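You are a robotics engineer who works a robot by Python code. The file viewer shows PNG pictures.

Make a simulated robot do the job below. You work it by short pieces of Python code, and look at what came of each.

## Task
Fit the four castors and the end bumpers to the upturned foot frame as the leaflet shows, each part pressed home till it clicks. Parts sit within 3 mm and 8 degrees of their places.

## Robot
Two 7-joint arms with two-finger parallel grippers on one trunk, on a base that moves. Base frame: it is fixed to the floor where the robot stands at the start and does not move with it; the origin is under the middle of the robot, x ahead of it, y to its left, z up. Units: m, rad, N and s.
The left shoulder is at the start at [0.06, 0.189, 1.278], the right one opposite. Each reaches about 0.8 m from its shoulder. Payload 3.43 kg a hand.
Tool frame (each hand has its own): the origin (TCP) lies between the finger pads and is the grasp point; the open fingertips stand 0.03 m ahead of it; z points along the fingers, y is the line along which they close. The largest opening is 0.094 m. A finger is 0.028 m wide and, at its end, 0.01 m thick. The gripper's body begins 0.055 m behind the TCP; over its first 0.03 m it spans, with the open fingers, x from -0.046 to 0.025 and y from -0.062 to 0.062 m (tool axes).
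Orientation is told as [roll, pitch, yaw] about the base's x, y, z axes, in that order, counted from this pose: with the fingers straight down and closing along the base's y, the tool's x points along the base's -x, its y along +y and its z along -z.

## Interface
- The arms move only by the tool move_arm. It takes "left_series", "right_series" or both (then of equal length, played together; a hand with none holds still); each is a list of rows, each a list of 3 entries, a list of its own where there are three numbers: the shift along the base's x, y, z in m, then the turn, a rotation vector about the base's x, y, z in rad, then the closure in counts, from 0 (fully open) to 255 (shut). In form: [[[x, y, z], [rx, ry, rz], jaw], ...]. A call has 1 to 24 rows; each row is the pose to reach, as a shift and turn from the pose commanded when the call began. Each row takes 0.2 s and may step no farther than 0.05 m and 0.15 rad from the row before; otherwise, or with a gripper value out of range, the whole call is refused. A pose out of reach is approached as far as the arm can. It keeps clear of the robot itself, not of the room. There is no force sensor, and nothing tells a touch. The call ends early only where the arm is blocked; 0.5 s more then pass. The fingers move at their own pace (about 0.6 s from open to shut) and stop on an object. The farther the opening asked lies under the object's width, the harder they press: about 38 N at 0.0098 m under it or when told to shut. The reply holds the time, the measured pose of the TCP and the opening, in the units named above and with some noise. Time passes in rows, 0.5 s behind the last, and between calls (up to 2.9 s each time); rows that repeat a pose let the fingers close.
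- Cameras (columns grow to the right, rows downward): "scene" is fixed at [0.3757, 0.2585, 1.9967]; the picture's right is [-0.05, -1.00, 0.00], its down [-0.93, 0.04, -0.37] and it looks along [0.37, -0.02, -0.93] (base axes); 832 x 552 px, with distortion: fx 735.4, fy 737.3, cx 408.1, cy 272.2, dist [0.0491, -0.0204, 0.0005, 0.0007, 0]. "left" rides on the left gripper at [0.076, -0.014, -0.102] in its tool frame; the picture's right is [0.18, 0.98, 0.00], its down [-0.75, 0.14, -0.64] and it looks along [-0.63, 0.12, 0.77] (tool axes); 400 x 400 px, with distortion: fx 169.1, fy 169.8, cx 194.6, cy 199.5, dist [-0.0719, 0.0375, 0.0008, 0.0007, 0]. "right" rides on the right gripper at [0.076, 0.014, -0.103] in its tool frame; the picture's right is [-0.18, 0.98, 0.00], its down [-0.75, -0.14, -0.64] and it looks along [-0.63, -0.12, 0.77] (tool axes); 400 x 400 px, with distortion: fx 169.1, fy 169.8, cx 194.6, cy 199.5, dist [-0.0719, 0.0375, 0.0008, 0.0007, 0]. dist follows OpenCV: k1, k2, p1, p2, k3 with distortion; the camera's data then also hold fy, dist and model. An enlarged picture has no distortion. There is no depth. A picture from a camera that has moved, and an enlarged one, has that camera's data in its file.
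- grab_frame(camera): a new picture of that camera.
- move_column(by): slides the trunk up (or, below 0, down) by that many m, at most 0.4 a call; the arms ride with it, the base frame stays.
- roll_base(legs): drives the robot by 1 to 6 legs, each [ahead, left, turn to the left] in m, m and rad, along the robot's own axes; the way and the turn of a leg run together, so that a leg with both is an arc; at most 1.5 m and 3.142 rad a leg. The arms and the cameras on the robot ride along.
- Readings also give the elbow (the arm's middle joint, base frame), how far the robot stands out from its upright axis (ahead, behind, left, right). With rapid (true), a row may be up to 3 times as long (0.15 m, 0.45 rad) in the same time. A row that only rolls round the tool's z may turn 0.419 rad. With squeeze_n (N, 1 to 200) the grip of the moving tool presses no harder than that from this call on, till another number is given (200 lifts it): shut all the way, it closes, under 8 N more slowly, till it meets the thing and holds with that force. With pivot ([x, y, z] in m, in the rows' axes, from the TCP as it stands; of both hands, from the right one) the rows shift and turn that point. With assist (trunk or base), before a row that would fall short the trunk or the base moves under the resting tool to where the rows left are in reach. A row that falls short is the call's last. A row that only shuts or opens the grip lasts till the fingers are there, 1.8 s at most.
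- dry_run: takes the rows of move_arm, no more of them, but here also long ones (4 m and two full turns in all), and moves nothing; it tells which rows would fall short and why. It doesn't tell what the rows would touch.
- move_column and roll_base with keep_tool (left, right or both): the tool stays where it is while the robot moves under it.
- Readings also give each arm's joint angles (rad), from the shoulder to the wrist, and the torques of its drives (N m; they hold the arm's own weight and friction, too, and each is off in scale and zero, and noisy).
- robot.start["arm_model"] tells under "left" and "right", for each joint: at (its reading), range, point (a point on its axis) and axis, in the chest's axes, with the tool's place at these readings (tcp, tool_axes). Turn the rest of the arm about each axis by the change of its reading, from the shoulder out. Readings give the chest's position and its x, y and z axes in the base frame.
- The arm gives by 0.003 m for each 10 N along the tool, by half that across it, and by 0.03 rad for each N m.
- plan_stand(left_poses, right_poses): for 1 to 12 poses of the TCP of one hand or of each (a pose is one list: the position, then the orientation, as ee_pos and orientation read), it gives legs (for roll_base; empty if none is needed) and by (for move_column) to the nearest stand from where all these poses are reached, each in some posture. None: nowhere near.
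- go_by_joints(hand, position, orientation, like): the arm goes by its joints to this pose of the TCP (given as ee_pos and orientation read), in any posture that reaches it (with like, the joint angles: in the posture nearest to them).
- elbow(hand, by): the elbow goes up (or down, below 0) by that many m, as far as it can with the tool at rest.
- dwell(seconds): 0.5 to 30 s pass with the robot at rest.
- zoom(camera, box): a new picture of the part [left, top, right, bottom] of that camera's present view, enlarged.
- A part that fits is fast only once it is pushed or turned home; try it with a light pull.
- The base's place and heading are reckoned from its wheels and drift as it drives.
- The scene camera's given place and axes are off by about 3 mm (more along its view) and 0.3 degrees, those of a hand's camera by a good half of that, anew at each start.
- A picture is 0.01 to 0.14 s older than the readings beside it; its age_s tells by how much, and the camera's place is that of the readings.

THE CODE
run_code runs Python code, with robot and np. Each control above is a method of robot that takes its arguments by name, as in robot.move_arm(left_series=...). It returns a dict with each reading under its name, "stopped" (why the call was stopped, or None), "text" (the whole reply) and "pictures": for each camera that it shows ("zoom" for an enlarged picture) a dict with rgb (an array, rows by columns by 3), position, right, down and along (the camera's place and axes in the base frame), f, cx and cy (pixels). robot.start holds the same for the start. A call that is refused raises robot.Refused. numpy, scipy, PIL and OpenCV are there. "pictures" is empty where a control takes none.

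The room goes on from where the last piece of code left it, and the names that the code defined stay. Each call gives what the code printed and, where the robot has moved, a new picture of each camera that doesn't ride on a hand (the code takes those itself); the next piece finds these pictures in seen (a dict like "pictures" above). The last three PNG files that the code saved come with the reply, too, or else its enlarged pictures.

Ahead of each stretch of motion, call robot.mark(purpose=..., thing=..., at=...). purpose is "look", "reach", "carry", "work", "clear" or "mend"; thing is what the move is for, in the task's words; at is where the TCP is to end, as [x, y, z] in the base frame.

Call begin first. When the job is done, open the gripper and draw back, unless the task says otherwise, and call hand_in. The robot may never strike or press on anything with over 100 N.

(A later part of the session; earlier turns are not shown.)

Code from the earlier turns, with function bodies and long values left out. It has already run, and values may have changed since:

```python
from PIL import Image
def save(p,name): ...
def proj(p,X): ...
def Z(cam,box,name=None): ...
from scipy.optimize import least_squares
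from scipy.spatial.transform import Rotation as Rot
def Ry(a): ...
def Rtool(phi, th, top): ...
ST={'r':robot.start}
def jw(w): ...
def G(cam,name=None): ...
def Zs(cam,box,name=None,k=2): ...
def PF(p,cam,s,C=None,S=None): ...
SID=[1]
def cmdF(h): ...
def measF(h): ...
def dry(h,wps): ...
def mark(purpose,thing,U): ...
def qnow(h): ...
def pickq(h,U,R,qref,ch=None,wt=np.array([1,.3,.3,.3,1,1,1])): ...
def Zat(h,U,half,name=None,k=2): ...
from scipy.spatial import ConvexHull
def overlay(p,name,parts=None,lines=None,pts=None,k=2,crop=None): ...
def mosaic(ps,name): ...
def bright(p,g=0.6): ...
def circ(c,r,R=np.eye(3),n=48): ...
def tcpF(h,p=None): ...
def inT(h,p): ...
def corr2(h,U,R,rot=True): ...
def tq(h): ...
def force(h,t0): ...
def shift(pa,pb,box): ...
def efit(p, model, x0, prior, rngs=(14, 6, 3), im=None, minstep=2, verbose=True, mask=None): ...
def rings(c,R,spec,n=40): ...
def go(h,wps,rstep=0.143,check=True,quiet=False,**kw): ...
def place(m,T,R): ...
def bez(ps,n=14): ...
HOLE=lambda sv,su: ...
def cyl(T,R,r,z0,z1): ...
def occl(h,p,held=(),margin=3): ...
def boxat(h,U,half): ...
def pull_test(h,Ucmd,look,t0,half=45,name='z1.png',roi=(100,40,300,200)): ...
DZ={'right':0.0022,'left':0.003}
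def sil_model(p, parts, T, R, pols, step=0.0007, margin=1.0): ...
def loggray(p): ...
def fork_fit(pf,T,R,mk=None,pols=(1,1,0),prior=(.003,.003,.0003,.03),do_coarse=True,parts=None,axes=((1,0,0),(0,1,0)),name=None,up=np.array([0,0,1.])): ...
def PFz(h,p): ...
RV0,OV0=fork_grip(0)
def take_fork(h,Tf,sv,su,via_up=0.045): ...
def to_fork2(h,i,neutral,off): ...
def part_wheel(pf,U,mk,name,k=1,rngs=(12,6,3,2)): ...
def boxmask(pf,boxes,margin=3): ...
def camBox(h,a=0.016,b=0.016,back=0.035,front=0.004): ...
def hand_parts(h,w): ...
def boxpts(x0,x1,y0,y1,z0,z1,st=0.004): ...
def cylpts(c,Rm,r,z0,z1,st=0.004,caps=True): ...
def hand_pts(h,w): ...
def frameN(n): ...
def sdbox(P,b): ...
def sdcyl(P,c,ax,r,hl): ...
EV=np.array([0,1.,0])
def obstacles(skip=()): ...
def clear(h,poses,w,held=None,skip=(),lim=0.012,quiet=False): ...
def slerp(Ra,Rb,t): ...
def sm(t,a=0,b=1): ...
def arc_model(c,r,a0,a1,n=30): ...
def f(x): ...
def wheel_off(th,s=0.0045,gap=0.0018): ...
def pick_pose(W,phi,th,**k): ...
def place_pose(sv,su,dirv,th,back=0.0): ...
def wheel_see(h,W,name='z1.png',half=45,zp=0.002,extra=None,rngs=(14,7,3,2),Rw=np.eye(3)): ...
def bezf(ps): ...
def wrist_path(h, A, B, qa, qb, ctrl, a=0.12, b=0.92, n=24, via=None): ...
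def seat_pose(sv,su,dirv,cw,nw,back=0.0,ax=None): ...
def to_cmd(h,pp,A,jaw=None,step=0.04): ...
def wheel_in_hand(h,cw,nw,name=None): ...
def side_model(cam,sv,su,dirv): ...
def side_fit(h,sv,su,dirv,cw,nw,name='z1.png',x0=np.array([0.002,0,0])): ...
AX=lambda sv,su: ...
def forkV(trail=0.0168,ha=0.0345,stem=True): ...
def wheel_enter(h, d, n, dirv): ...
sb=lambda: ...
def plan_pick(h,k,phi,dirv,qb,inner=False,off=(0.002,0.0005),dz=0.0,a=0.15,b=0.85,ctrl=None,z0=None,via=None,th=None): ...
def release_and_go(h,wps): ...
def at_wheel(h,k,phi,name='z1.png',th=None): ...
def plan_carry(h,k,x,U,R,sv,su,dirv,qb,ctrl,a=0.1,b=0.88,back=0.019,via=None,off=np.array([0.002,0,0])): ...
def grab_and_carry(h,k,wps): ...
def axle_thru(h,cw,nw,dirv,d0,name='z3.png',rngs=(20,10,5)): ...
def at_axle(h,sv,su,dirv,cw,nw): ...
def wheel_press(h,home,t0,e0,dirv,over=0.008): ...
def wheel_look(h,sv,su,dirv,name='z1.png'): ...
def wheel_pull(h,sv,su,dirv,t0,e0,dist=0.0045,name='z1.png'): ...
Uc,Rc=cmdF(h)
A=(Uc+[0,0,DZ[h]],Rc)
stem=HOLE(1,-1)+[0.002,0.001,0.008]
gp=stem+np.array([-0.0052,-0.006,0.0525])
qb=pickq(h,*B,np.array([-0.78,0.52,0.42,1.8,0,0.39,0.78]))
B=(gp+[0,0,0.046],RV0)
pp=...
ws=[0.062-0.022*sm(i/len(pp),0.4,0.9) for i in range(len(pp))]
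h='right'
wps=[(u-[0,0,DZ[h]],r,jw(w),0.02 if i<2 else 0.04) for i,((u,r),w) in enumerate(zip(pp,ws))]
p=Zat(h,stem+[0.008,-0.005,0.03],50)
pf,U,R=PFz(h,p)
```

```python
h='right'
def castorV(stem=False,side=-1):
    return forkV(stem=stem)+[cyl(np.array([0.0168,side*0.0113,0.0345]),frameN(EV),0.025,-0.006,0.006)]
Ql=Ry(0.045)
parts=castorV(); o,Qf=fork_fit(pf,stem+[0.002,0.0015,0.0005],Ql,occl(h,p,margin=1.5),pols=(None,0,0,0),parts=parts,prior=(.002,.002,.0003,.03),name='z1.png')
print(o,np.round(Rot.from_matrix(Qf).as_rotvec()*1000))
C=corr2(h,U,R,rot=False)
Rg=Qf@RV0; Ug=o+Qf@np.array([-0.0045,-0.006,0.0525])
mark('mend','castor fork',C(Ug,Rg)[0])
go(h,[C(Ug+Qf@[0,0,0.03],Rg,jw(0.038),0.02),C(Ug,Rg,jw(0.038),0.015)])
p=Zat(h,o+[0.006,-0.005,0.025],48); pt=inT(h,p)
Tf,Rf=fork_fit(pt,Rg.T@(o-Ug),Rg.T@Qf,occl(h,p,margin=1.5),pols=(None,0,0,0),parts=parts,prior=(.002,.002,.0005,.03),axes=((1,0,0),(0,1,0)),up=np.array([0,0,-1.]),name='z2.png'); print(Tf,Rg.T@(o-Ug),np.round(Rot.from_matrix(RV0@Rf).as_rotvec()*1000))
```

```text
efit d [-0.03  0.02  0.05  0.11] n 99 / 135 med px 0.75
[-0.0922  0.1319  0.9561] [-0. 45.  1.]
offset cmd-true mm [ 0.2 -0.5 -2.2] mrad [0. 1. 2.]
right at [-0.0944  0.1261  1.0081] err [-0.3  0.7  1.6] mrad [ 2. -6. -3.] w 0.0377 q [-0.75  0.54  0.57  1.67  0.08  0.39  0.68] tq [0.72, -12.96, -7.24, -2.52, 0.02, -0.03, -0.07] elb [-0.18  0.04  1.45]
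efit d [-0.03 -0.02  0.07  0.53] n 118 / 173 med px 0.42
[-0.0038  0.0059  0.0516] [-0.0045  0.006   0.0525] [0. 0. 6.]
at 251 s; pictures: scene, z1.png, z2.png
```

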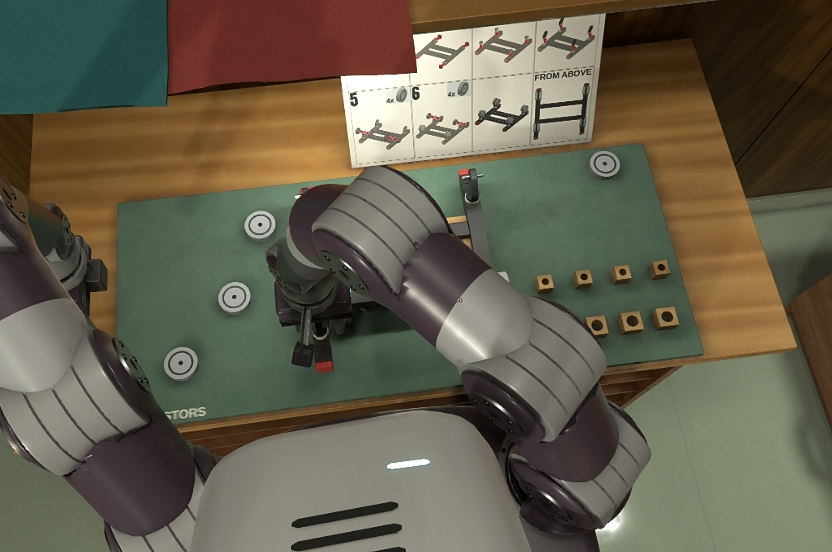

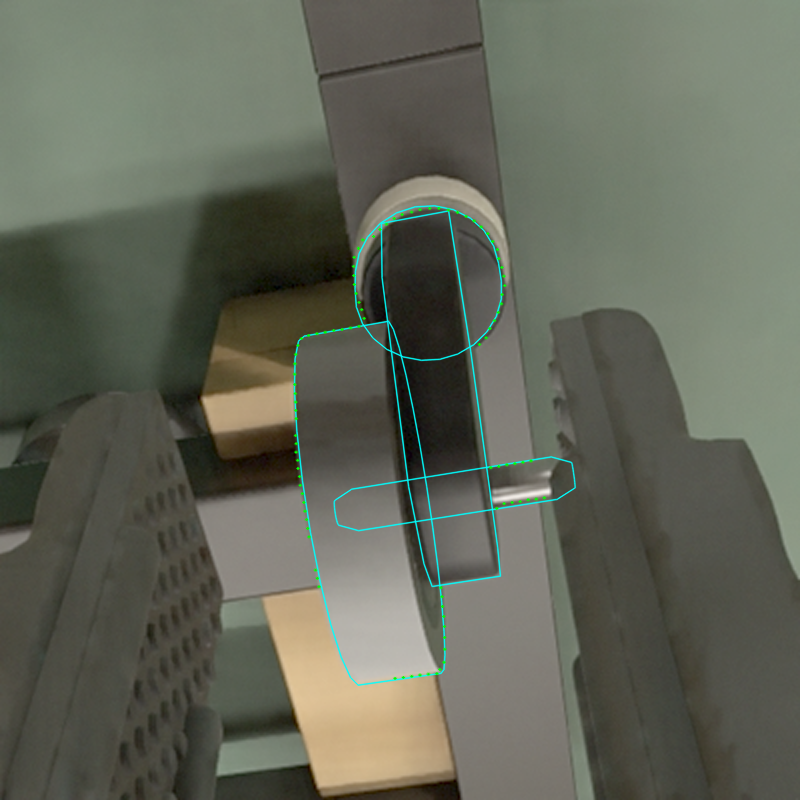

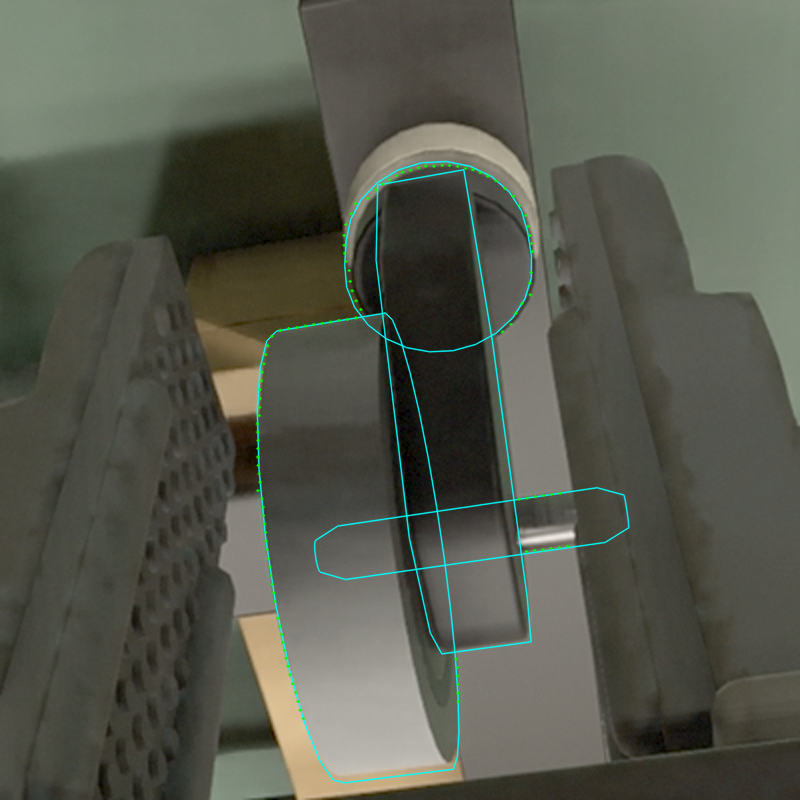

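```python
h='right'
Uc,Rc=cmdF(h)
go(h,[(None,None,255)]); w=ST['r'][h+'_gripper_width']
assert 0.019<w<0.0235
up=Uc+Qf@[0,0,0.024]; hov=HOLE(1,-1)+[0.003,0.0015,0.008]-RV0@Tf+[0,0,0.036-DZ[h]]
mark('mend','castor fork',hov)
go(h,[(up,None,255,0.010),(hov,RV0,255,0.012)])
def castor_over(h,sv,su,Tf,Rf,name='z1.png'):
    p=Zat(h,HOLE(sv,su)+[0,0,0.022],33); pf,U,R=PFz(h,p); pt=inT(h,p); parts=castorV(stem=True); mk0=occl(h,p,margin=1.5)
    m=sil_model(pt,parts,Tf,Rf,(None,1,None,0,None)); un=lambda x:(Tf+x[:3],Rot.from_rotvec([0,x[3],0]).as_matrix()@Rf)
    x=efit(pt,lambda x:place(m,*un(x)),np.zeros(4),[.001,.001,.0002,.01],rngs=(8,5,3,2),mask=mk0,im=loggray(pt),minstep=1.5); T2,R2=un(x)
    pts=efit.pts; held=[V@R2.T+T2 for V in parts]; mk=occl(h,p,held)
    xs=efit(pf,lambda x:rings(x,np.eye(3),[(0.012,0,-1),(0.0056,0,1)]),HOLE(sv,su)+[0.003,0.001,0.008],[.003,.003,.0002],rngs=(16,8,4,2),mask=mk)
    d=xs-(U+R@T2); print('in hand',T2,'socket',xs,'delta',d,'tilt',np.round(Rot.from_matrix(R@R2).as_rotvec()*1000))
    overlay(bright(pf,0.7),name,[V@R.T+U for V in held],lines=[circ(xs,0.012),circ(xs,0.0056)],pts=np.vstack([pts,efit.pts]),k=3)
    return d,T2,R2
d,T2,R2=castor_over(h,1,-1,Tf,RV0.T)
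ps=Zat('scene',HOLE(1,-1)+[0,0,0.03],25); save(bright(ps,0.6),'z2.png')
pl=Zat('left',HOLE(1,-1)+[0,0,0.05],30); save(bright(pl,0.6),'z3.png')
```

```text
right at [-0.0944  0.1266  1.0084] err [-0.3  1.2  1.9] mrad [ 1. -3. -1.] w 0.0227 q [-0.74  0.53  0.57  1.67  0.08  0.39  0.68] tq [0.77, -12.21, -7.01, -2.33, -0.07, 0.24, -0.07] elb [-0.18  0.04  1.45]
right at [-0.0958  0.1264  1.0389] err [-0.1  0.8  0.5] mrad [ 4.  6. -0.] w 0.0229 q [-0.76  0.44  0.56  1.73  0.02  0.42  0.75] tq [0.71, -11.83, -7.75, -3.33, -0.12, 0.02, 0.02] elb [-0.2   0.02  1.48]
efit d [-0.84  0.49  0.01  7.15] n 30 / 70 med px 0.44
efit d [2.22 1.35 0.17] n 56 / 80 med px 0.29
in hand [-0.0046  0.0064  0.0516] socket [-0.0898  0.1324  0.9532] delta [ 0.0002 -0.0009 -0.0358] tilt [ 3.  5. -3.]
at 263 s; pictures: scene, z1.png, z2.png, z3.png
```

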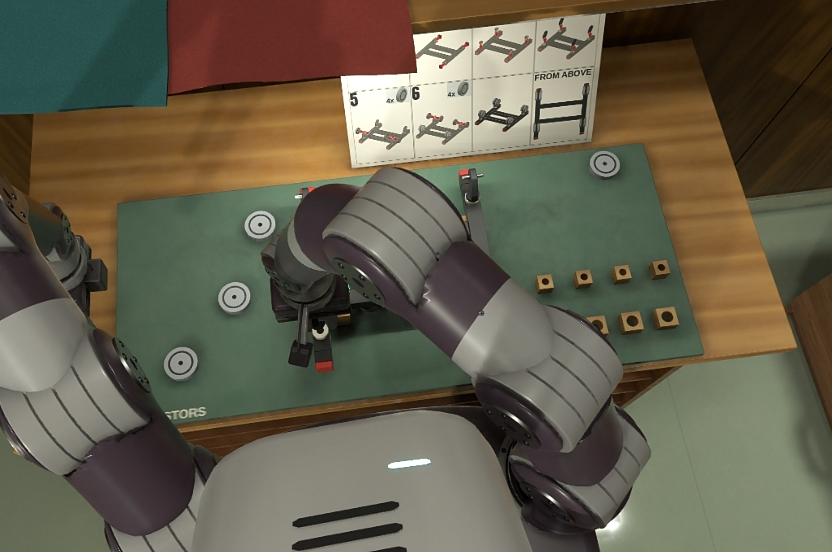

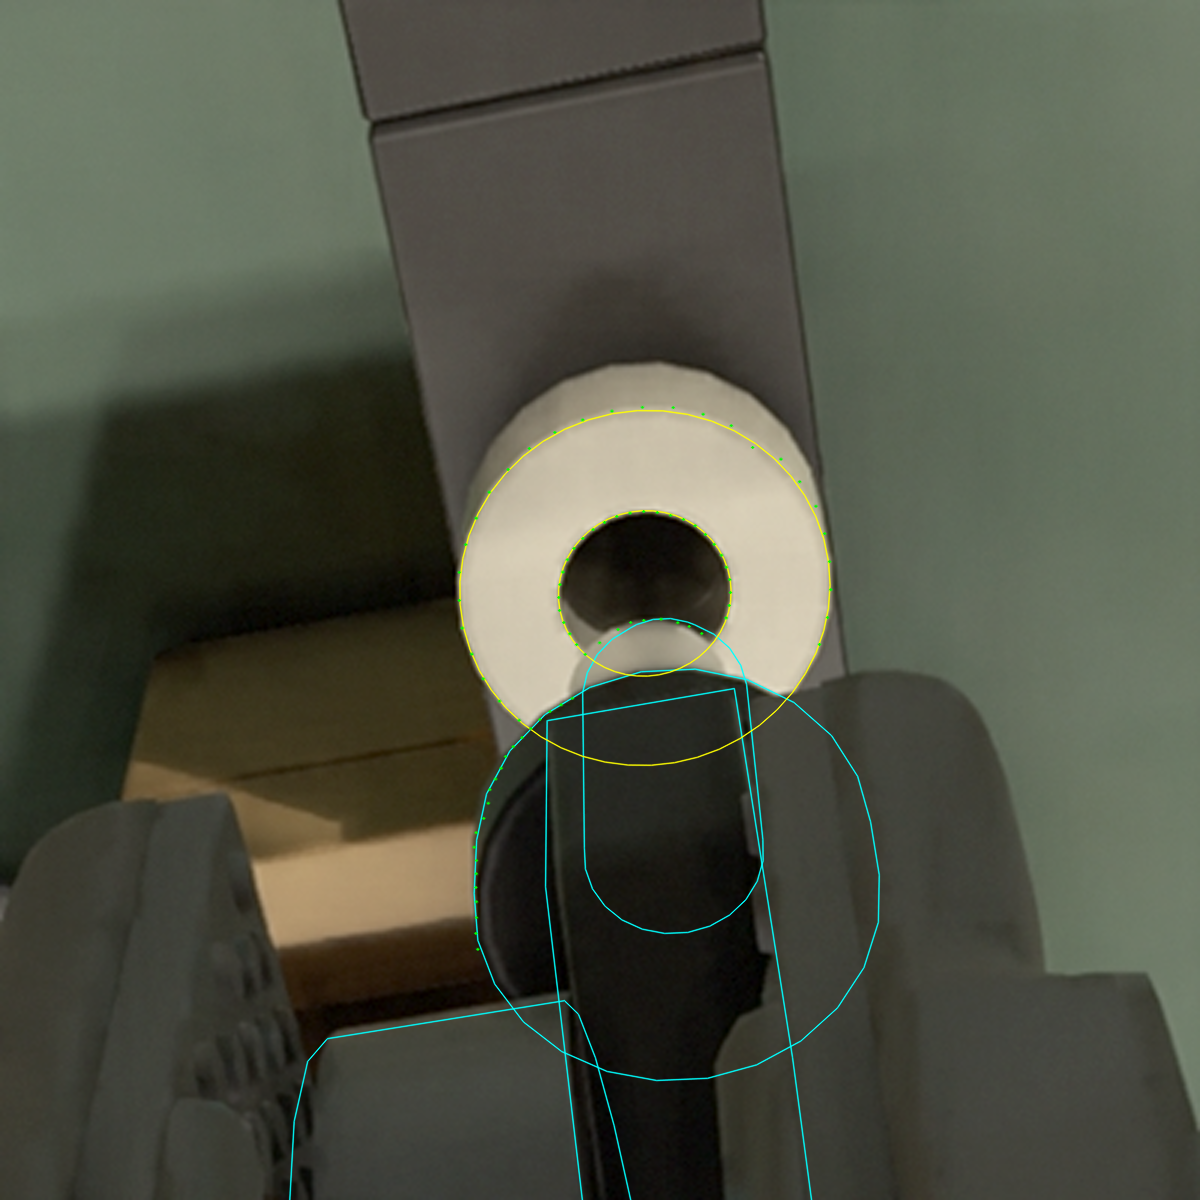

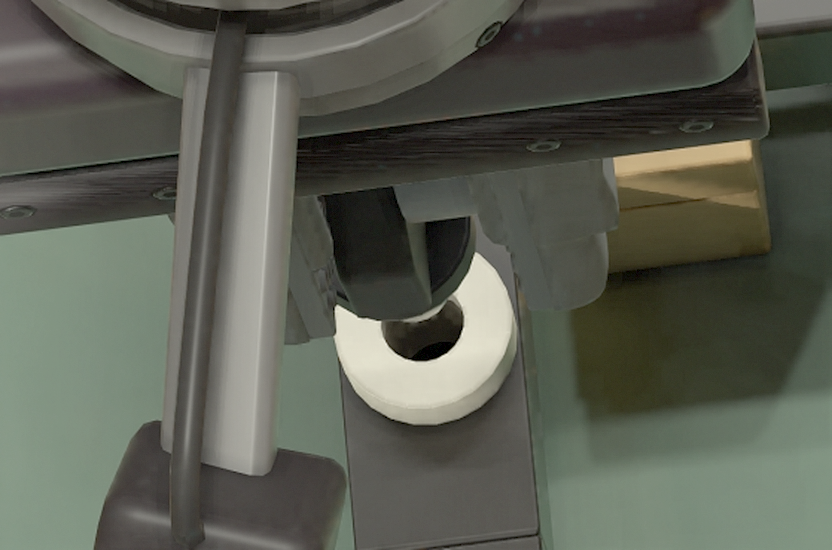

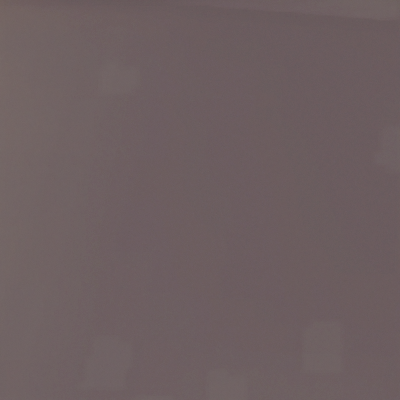

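```python
h='right'
g=G(h); c=proj(inT(h,g),T2+R2@[0,-0.002,0.0]); p=Zs(h,[c[0]-33,c[1]-25,c[0]+33,c[1]+41]); pt=inT(h,p)
im=overlay(bright(pt,0.45),'z2.png',k=3)
parts=castorV(stem=True); mk0=occl(h,p,margin=1.0)
Rr=Rot.from_rotvec(RV0.T@[-0.04,0,0]).as_matrix()@R2
m=sil_model(pt,parts,T2,Rr,(None,1,None,0,None)); un=lambda x:(T2+x[:3],Rot.from_rotvec([x[4],x[3],0]).as_matrix()@Rr)
x=efit(pt,lambda x:place(m,*un(x)),np.zeros(5),[.001,.001,.0002,.02,.03],rngs=(5,3,2),mask=mk0,im=loggray(pt),minstep=1.5); T3,R3=un(x)
U,R=tcpF(h,p); print(T3,np.round(Rot.from_matrix(R@R3).as_rotvec()*1000))
overlay(bright(pt,0.45),'z1.png',[V@R3.T+T3 for V in parts],pts=efit.pts,k=3)
```

```text
efit d [  0.55   0.32   0.02 -15.88  34.6 ] n 38 / 73 med px 0.26
[-0.0041  0.0067  0.0516] [-71. -11.  -4.]
at 265 s; pictures: z2.png, z1.png
```

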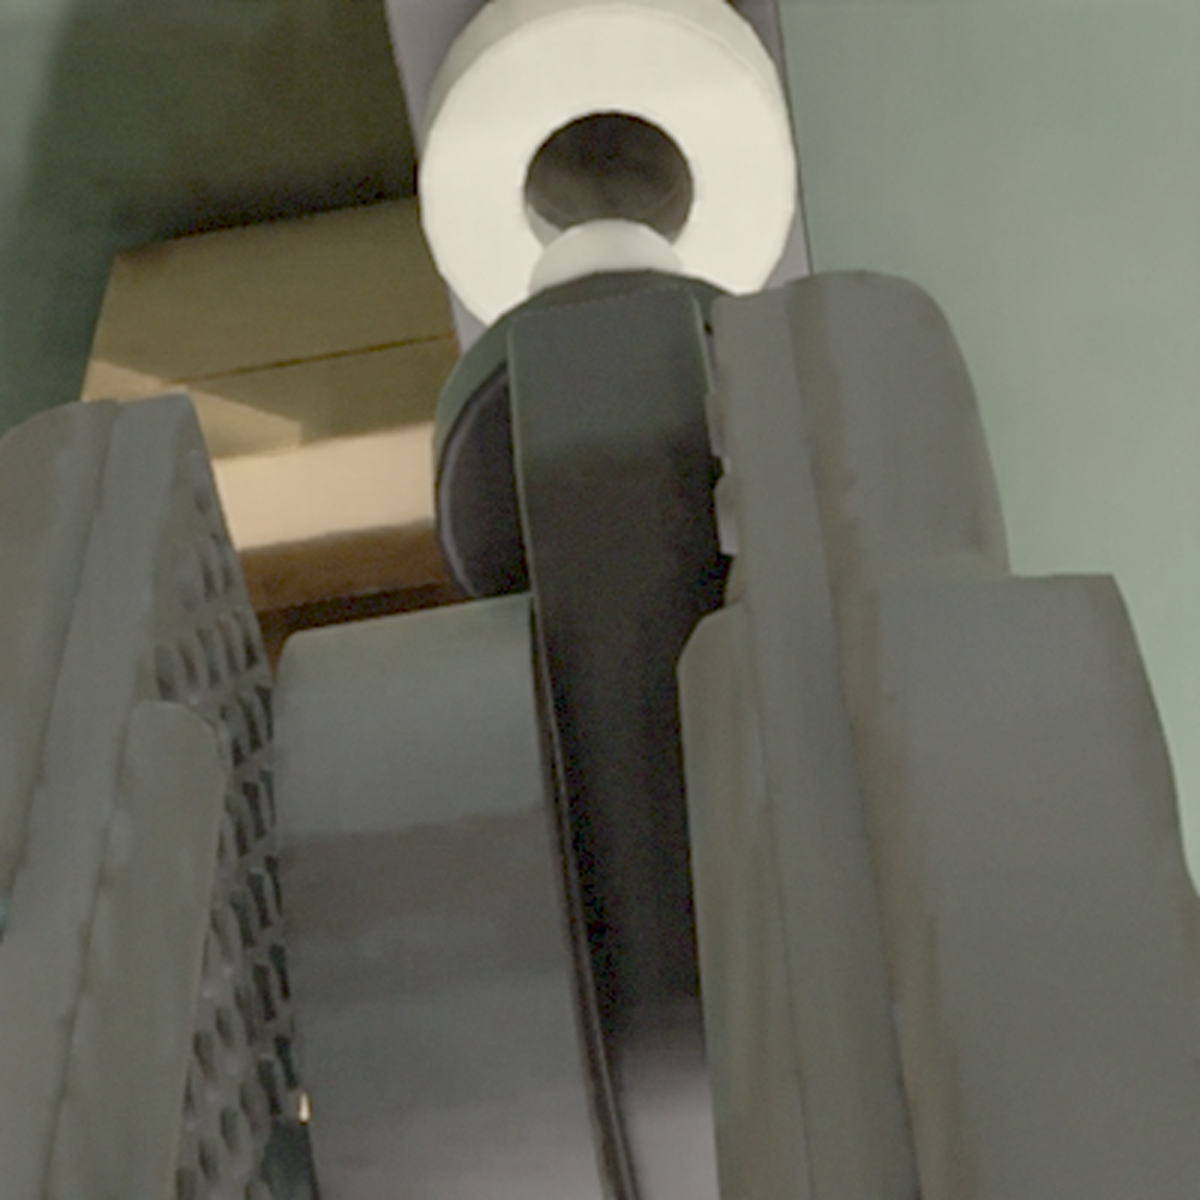

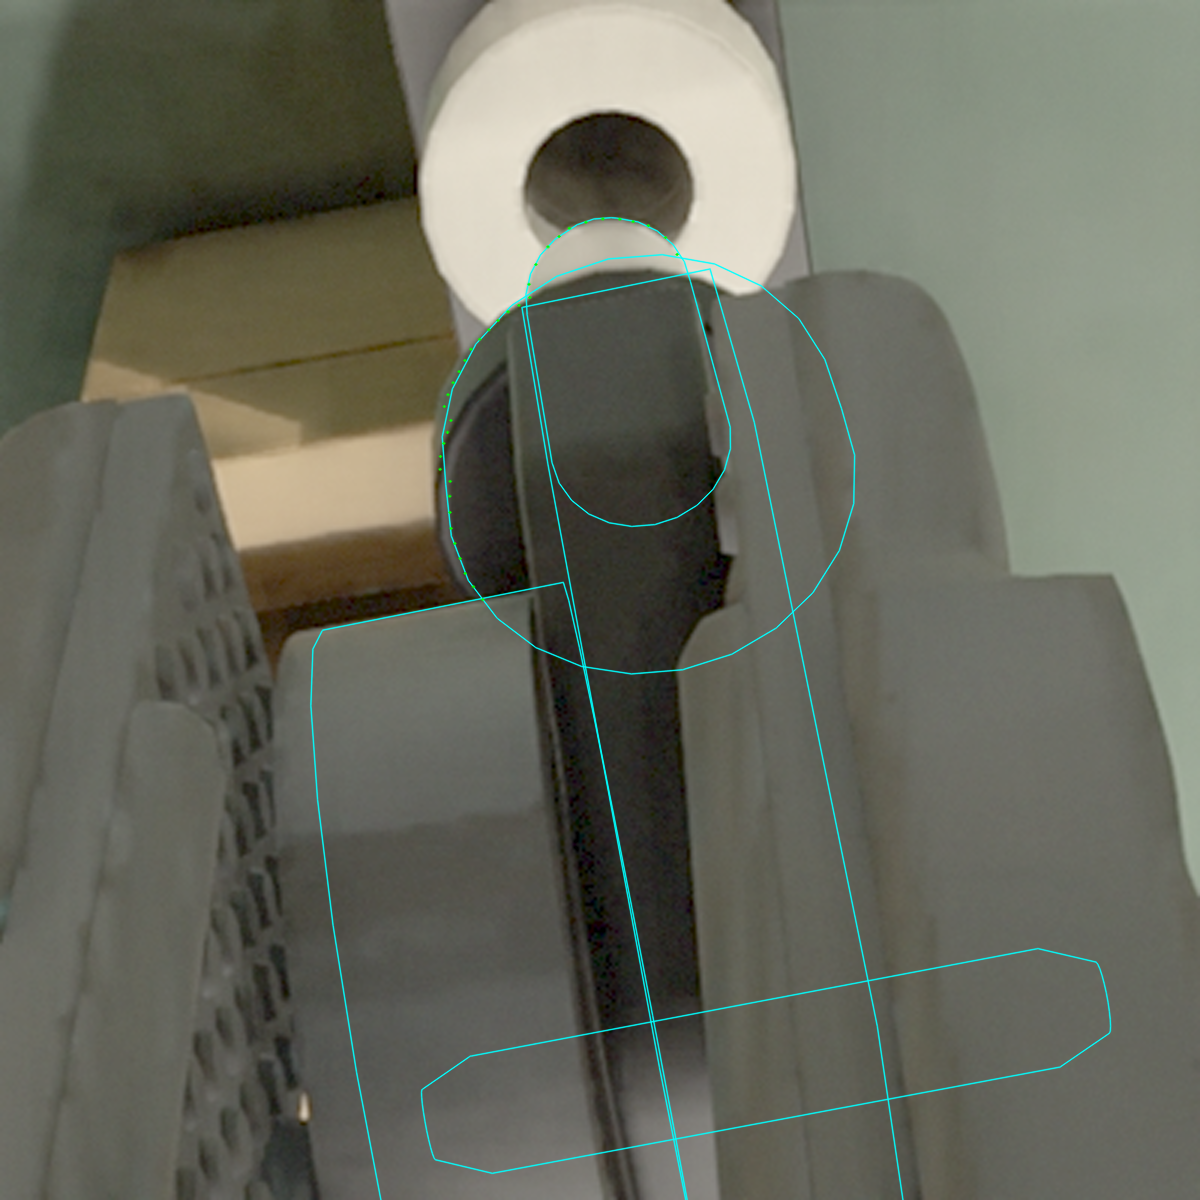

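```python
def hull_d(uv,q):
    E=ConvexHull(uv).equations; return (q@E[:,:2].T+E[:,2]).max(1)
def poly_d(uv,q):
    a,b=uv[:-1],uv[1:]; t=np.clip((((q[:,None]-a)*(b-a)).sum(2))/((b-a)**2).sum(1),0,1); return np.linalg.norm(q[:,None]-(a+t[...,None]*(b-a)),axis=2).min(1)
cv=lambda L:(np.array(L,float)+0.5)/3-0.5
stem_p=cv([(531,290),(545,252),(575,227),(610,219),(645,226),(672,245),(685,272)])
col_p=cv([(540,292),(600,271),(650,269),(700,281),(730,292),(485,328),(450,370),(435,430),(437,500)])
wl=cv([(330,627),(420,612),(520,598)]); wi=cv([(533,620),(560,850),(600,1180)]); wo=cv([(279,680),(291,950),(314,1180)])
pl_=cv([(511,340),(518,460),(529,580)]); pr_=cv([(700,310),(710,370)])
wc=np.array([0.0168,-0.0113,0.0345])
def res(x):
    T=T2+x[:3]; Rm=Rot.from_rotvec(x[3:6]).as_matrix()@R2; P=lambda V:proj(pt,V@Rm.T+T)
    r=[hull_d(P(parts[3]),stem_p),hull_d(P(cyl(np.zeros(3),np.eye(3),0.011+x[6],0,0.006)),col_p),hull_d(P(parts[4]),wl),poly_d(P(circ(wc+[0,0.006,0],0.025,frameN(EV),96)),wi),poly_d(P(circ(wc-[0,0.006,0],0.025,frameN(EV),96)),wo),
       poly_d(P(np.array([[-0.012,-0.005,0.006],[-0.012,-0.005,0.0235],[0.006,-0.005,0.047]])),pl_),poly_d(P(np.array([[-0.012,0.005,0.006],[-0.012,0.005,0.0235]])),pr_)]
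    return np.r_[np.concatenate(r)/0.8,x/np.array([.002,.002,.001,.05,.02,.03,.0002])]
s=least_squares(res,np.zeros(7),x_scale=1e-3,loss='soft_l1'); x=s.x; print(np.round(x*1000,1),np.round(s.fun,1))
T3=T2+x[:3]; R3=Rot.from_rotvec(x[3:6]).as_matrix()@R2; print(T3,np.round(Rot.from_matrix(R@R3).as_rotvec()*1000))
overlay(bright(pt,0.45),'z1.png',[V@R3.T+T3 for V in parts],k=3)
```

```text
[-0.7 -0.5  1.8 36.3  1.  18.8 -0.1] [-1.6 -0.4  0.1 -0.1  0.6  0.6 -0.4 -0.3 -0.1 -0.3 -1.2 -0.   1.1  2.3  0.1 -0.6  0.3  0.5 -0.4  0.3  3.   0.3  0.3  1.5  1.4  0.7  0.1  1.5  1.   1.4 -0.3
 -0.3  1.8  0.7  0.   0.6 -0.4]
[-0.0053  0.0058  0.0534] [-33.   6. -22.]
at 265 s; pictures: z1.png
```

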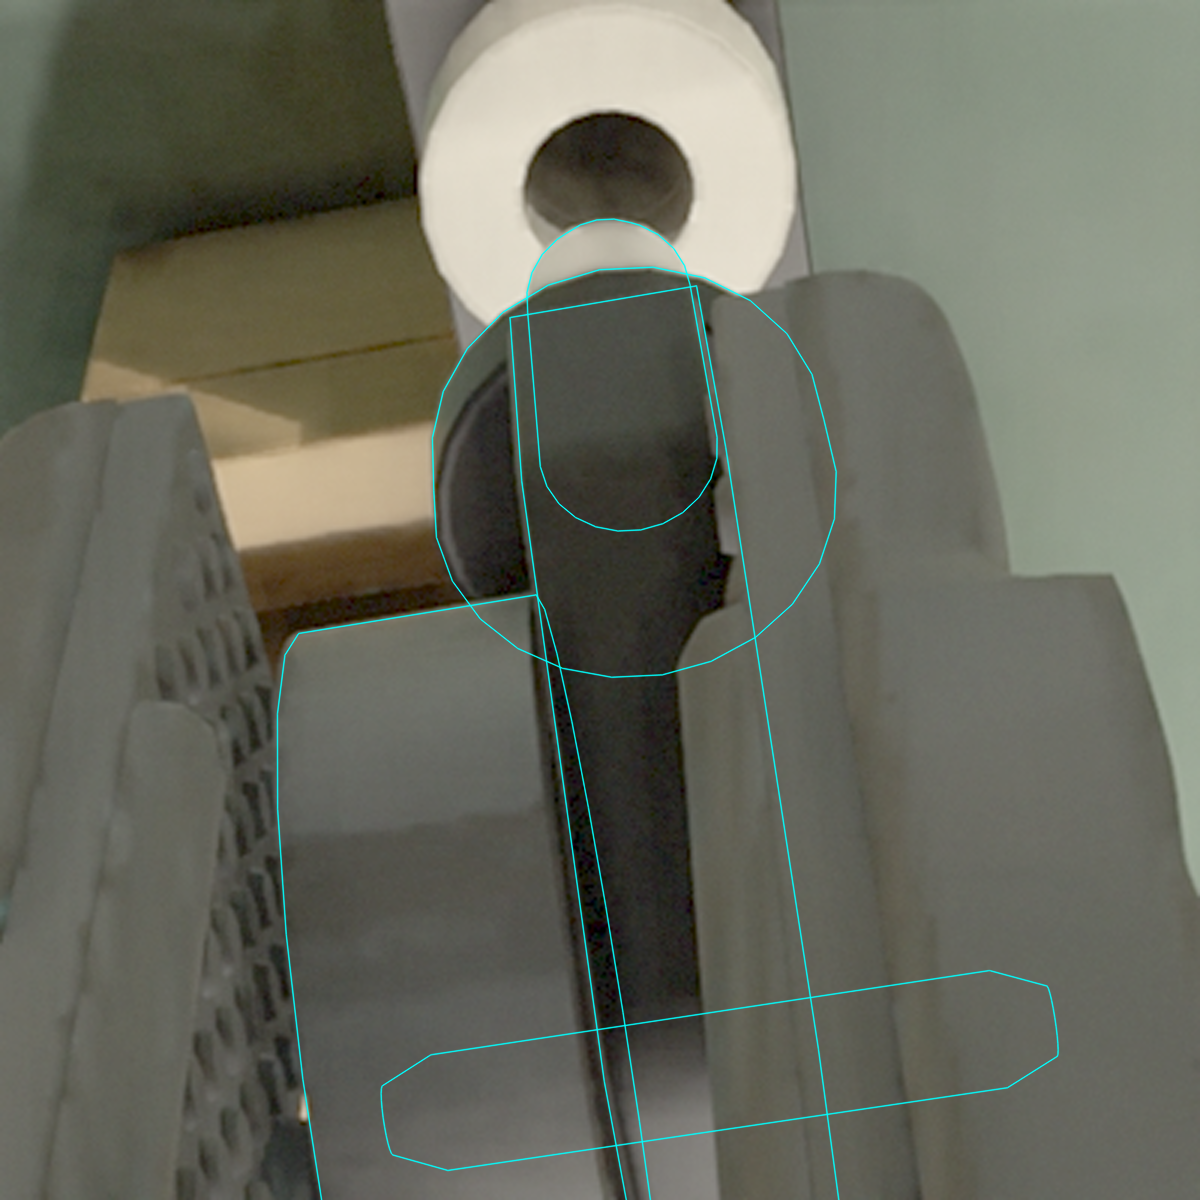

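```python
h='right'
p=Zat(h,HOLE(1,-1)+[0,0,0.022],33); pf,U,R=PFz(h,p); held=[V@R3.T+T3 for V in castorV(stem=True)]
xs=efit(pf,lambda x:rings(x,np.eye(3),[(0.012,0,-1),(0.0056,0,1)]),HOLE(1,-1)+[0.005,0.002,0.008],[.003,.003,.0002],rngs=(16,8,4,2),mask=occl(h,p,held))
Qc=Rot.from_rotvec([0.030,-0.004,0.015]).as_matrix(); mid=T3+R3@[0,0,-0.012]
Un=xs+[0,0,-0.012]-Qc@R@mid; d=Un-U; print(xs,d)
Uc,Rc=cmdF(h); home=Uc+d; Rn=Qc@Rc; t0=tq(h); e0=measF(h)[0]-Uc
mark('mend','castor fork',home)
go(h,[(home+[0,0,0.026],Rn,255,0.006),(home+[0,0,0.015],None,255,0.005)]); F=force(h,t0); lag=measF(h)[0]-cmdF(h)[0]-e0; print('lag',lag)
if lag[2]<0.003:
    go(h,[(home+[0,0,0.001],None,255,0.008),(home-[0,0,0.007],None,255,0.003)]); F=force(h,t0); print('lag',measF(h)[0]-cmdF(h)[0]-e0)
p=Zat(h,HOLE(1,-1)+[0,0,0.014],28); save(bright(p,0.6),'z1.png'); Image.open('z1.png').resize((1000,1000),Image.BICUBIC).save('z1.png')
```

```text
efit d [0.16 0.28 0.12] n 56 / 80 med px 0.32
[-0.0898  0.1323  0.9531] [-0.0005 -0.002  -0.0343]
right at [-0.0979  0.1226  1.0186] err [-1.6 -1.1 -0.4] mrad [-1.  3.  3.] w 0.0229 q [-0.75  0.47  0.59  1.73  0.06  0.34  0.68] tq [-0.08, -12.25, -7.23, -2.78, -0.09, -0.08, -0.01] elb [-0.19  0.03  1.47]
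force by hand ~ [-1.4  1.1 -0.7]
lag [-0.0015 -0.0019 -0.001 ]
right at [-0.0965  0.1248  1.0061] err [-0.2  1.2  9.1] mrad [ 9. -6.  3.] w 0.0229 q [-0.75  0.5   0.61  1.7   0.08  0.29  0.66] tq [0.38, -5.25, -2.05, -1.0, 0.0, -0.37, 0.07] elb [-0.19  0.03  1.46]
force by hand ~ [  0.6   2.  -21.7]
lag [-0.0001  0.0004  0.0085]
at 273 s; pictures: scene, z1.png
```

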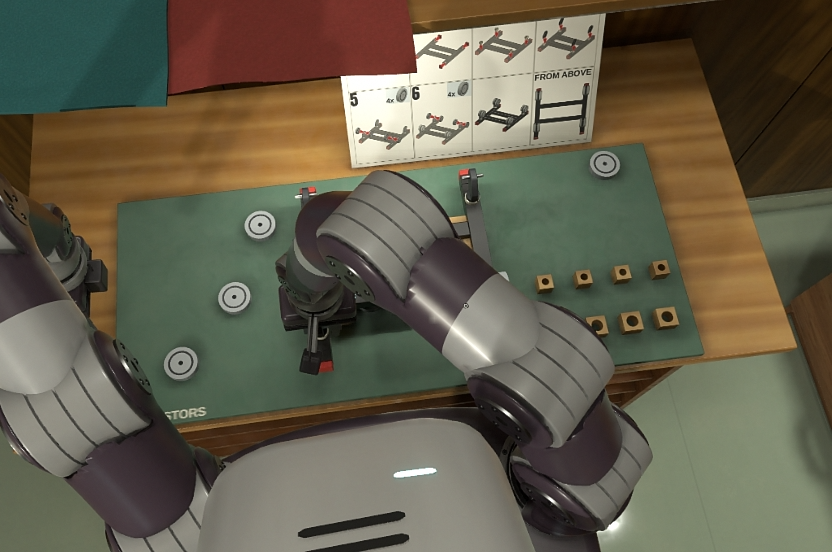

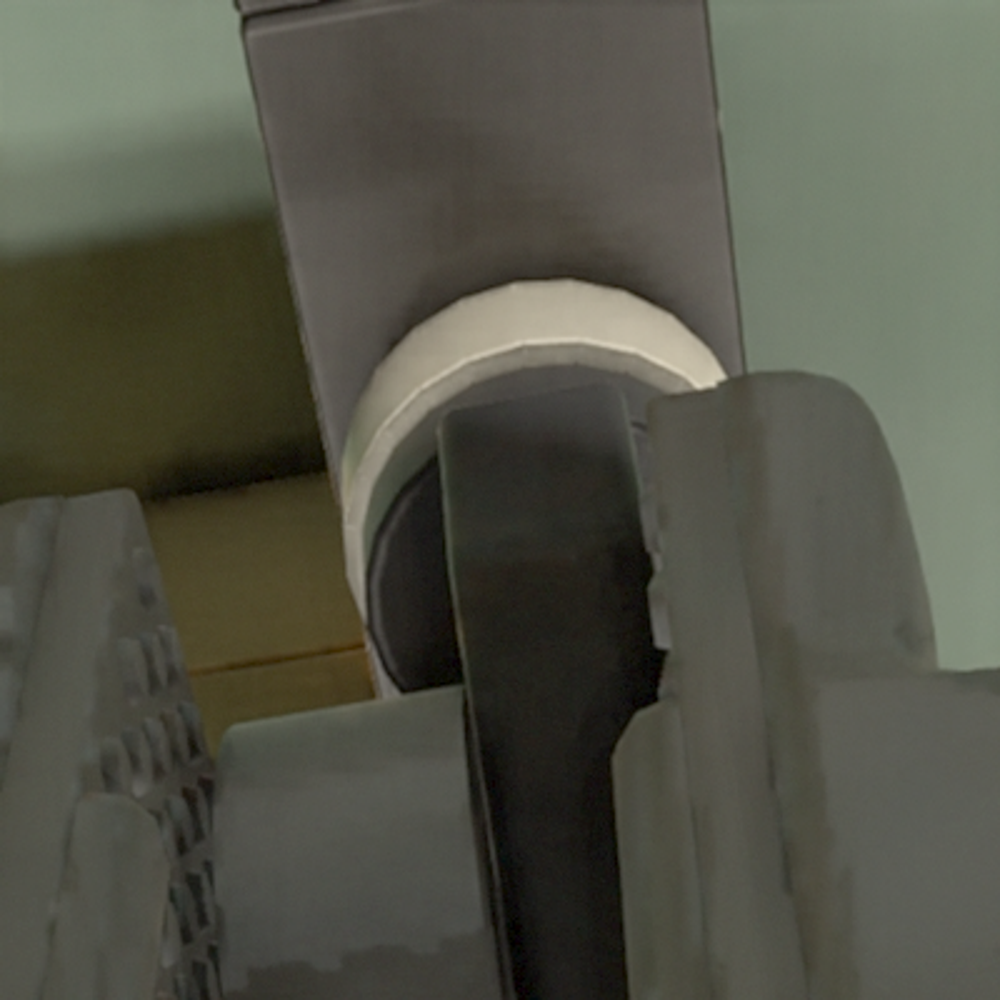

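```python
h='right'
mark('work','castor fork',home)
zc=measF(h)[0][2]-0.0013
F=pull_test(h,np.r_[home[:2]+[0.0,0.0004],zc+0.0038],HOLE(1,-1)+[0,0,0.012],t0,half=25,roi=(100,20,300,130))
Image.open('z1.png').resize((1600,800),Image.BICUBIC).save('z1.png')
```

```text
right at [-0.0967  0.1241  1.0078] err [-0.5 -0.  -0.8] mrad [9. 6. 2.] w 0.0231 q [-0.75  0.5   0.6   1.71  0.1   0.31  0.64] tq [-0.5, -14.44, -9.61, -3.84, -0.17, -0.06, 0.04] elb [-0.19  0.03  1.46]
force by hand ~ [-1.8  1.8  6.5]
hand moved mm [-0.3 -0.8  1.7] picture shift px [0.1 1.6]
at 276 s; pictures: scene, z1.png
```

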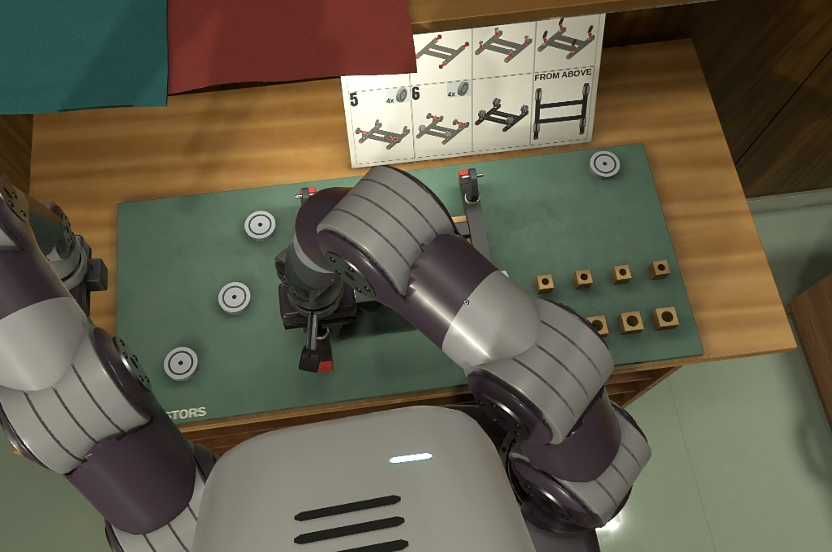

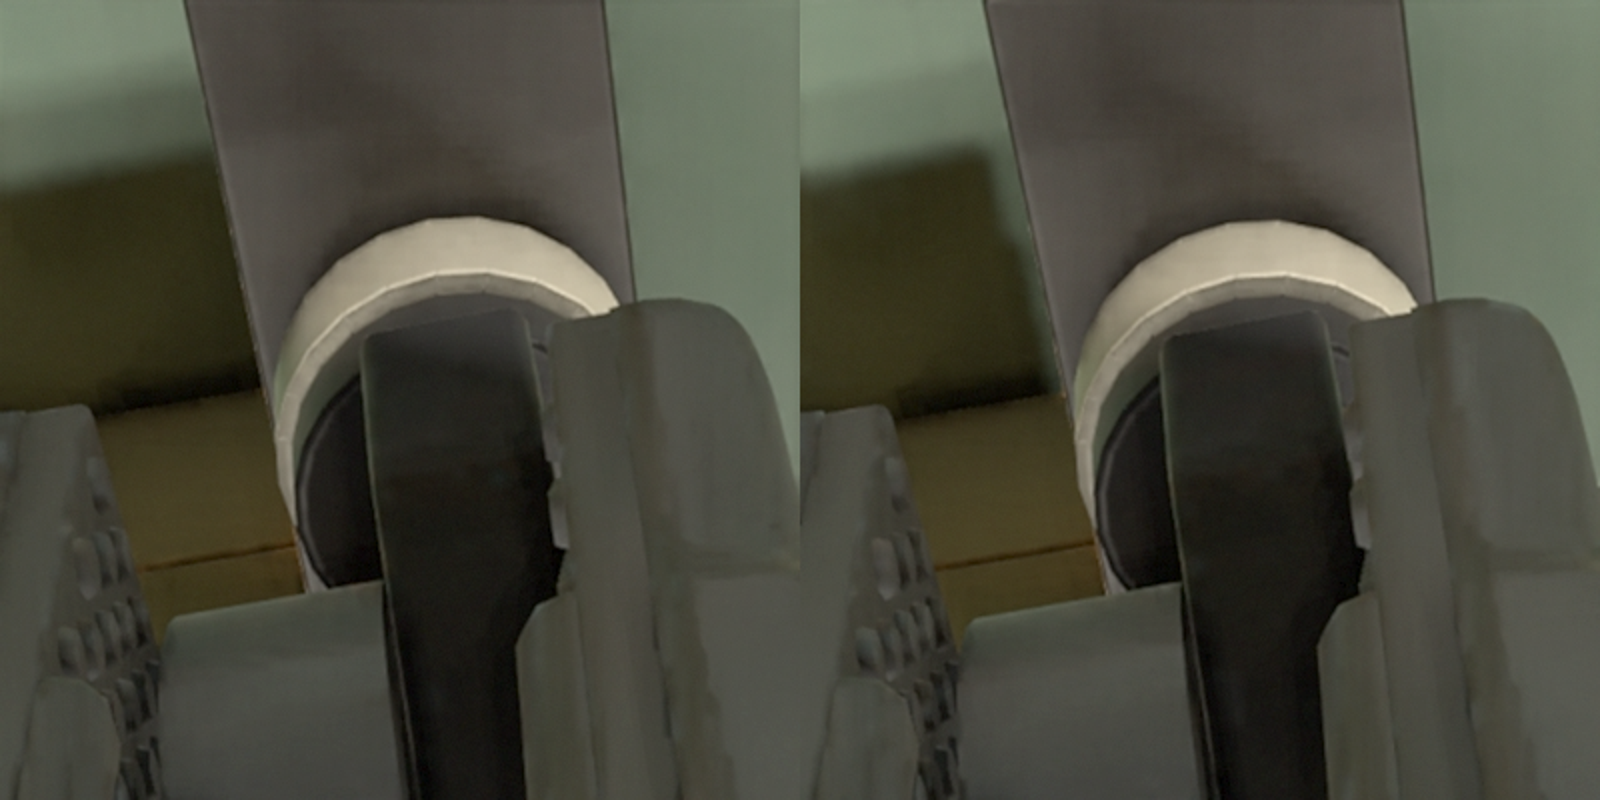

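```python
h='right'
Uc,Rc=cmdF(h); neutral=np.r_[Uc[:2],zc]
Rq=Rtool(-np.pi/2,0,True); gq=np.array([-0.0750,0.1315-0.022,1.0125-DZ[h]])
n=16; P=bez([neutral,neutral+[0,0,0.075],neutral+[0.005,-0.003,0.06],gq+[0,0,0.075],gq+[0,0,0.02]],n)
wps=[(p_,slerp(Rc,Rq,sm((k+1)/n,0.25,0.8)),jw(0.038+0.024*sm((k+1)/n,0.2,0.7)),0.02) for k,p_ in enumerate(P)]+[(gq,Rq,jw(0.062),0.012)]
clear(h,[(w[0]+[-0.003,-0.0015,DZ[h]],w[1]) for w in wps],[0.094*(1-w[2]/255) for w in wps],lim=0.015)
clear(h,[(w[0]+[-0.003,-0.0015,DZ[h]],w[1]) for w in wps[3:-3]],[0.094*(1-w[2]/255) for w in wps[3:-3]],lim=0.03)
mark('clear','castor fork',neutral+[0,0,0.04])
go(h,[(neutral,None,255,0.01),(None,None,jw(0.038))],quiet=True)
mark('reach','wheel',gq)
go(h,wps)
p=Zat(h,AX(1,-1)+[0,-0.012,-0.008],55); pf,U,R=PFz(h,p)
o,Qf=fork_fit(pf,HOLE(1,-1)+[0.004,0.002,0.008],np.eye(3),occl(h,p,margin=1.5),pols=(None,0,None,0),parts=castorV(),prior=(.002,.002,.0003,.005),name='z1.png'); print(o,'wheel centre - tcp',o+[0.0168,-0.0113,0.0345]-U)
```

```text
clear: fing-fork1-1 3.6@16, fing-F1-11 5.8@16, fing-axle1-1 6.9@0
  clear: fing-F1-11 15.3@0, fing-fork1-1 22.1@10
right at [-0.0772  0.1097  1.0126] err [-2.2  0.2  2.3] mrad [ 1.  1. -1.] w 0.0621 q [-0.7   0.5   0.6   1.67  0.01  0.37 -0.88] tq [0.44, -12.89, -7.41, -2.64, -0.09, -0.06, -0.01] elb [-0.18  0.02  1.46]
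efit d [ 0.   -0.01 -0.    0.73] n 93 / 99 med px 0.25
[-0.0912  0.1313  0.953 ] wheel centre - tcp [ 0.0015  0.0101 -0.025 ]
at 281 s; pictures: scene, z1.png
```

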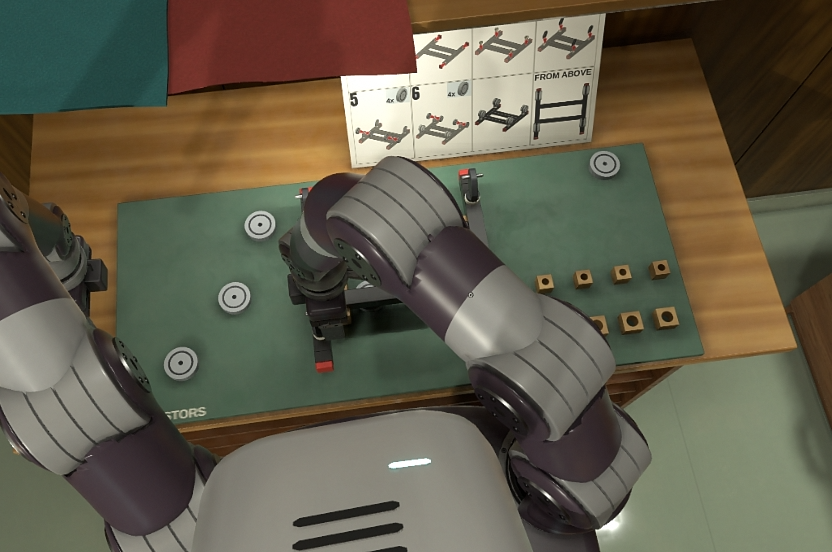

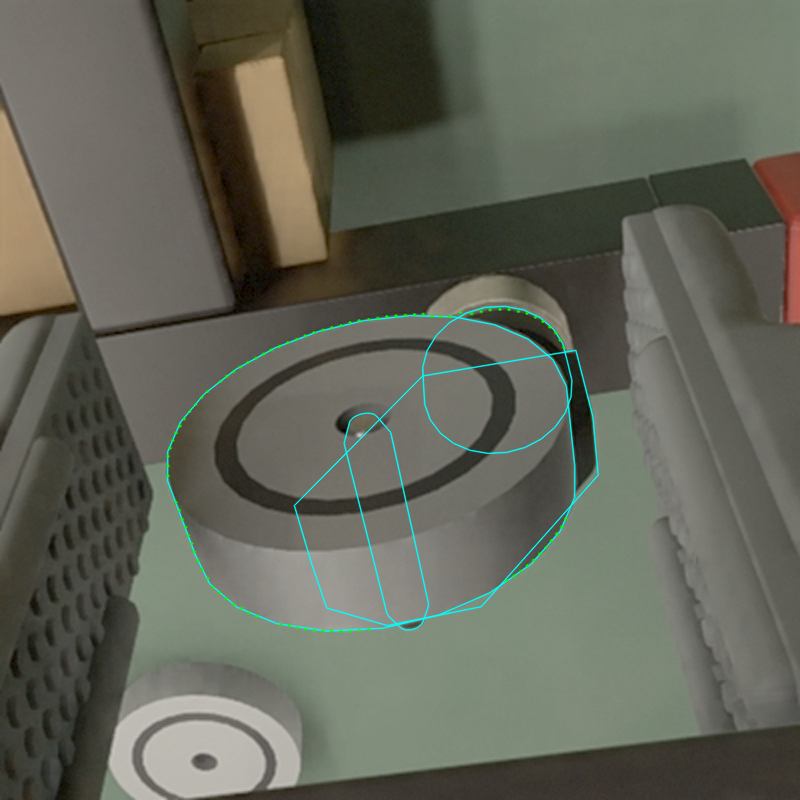

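```python
h='right'
Uc,Rc=cmdF(h); a0=Uc+[0.0012,0,0]
mark('work','wheel',a0)
go(h,[(a0,None,jw(0.058)),(None,None,jw(0.0445))]); t0=tq(h); e0=measF(h)[0]-cmdF(h)[0]
bx=boxat(h,AX(1,-1)+[-0.005,-0.005,-0.025],45); a=Z(h,bx); sa=Z('scene',[285,180,363,232]); u0=measF(h)[0]
go(h,[(a0-EV*0.004,None,None,0.002)]); force(h,t0); b=Z(h,bx); sb_=Z('scene',[285,180,363,232])
print('hand moved',np.round((measF(h)[0]-u0)*1000,1))
cs=proj(PF(a,h,SID[0]),HOLE(1,-1)+[-0.0,-0.01,0.0]).astype(int); print(cs,'socket/rail shift',shift(a,b,(cs[0]-70,cs[1]-60,min(cs[0]+60,400),cs[1]+12)),'far fork in scene',shift(sa,sb_,(100,50,420,480)))
mosaic([bright(a,0.55),bright(b,0.55)],'z1.png'); Image.open('z1.png').resize((1600,800),Image.BICUBIC).save('z1.png')
```

```text
right at [-0.0757  0.1091  1.0122] err [-1.9 -0.4  1.9] mrad [ 2.  2. -2.] w 0.0491 q [-0.69  0.51  0.59  1.66  0.01  0.37 -0.88] tq [-0.06, -10.97, -6.24, -1.98, -0.09, 0.24, -0.05] elb [-0.18  0.02  1.46]
right at [-0.075   0.1035  1.0119] err [-1.2 -2.   1.6] mrad [ 1.  6. -3.] w 0.0491 q [-0.68  0.5   0.6   1.67  0.01  0.37 -0.89] tq [-0.02, -11.85, -7.72, -3.14, -0.11, 0.09, -0.01] elb [-0.18  0.02  1.46]
force by hand ~ [1.1 0.7 2.9]
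hand moved [ 0.8 -5.6 -0.3]
[241 142] socket/rail shift [ 0.4 -0. ] far fork in scene [0. 0.]
at 282 s; pictures: scene, z1.png
```

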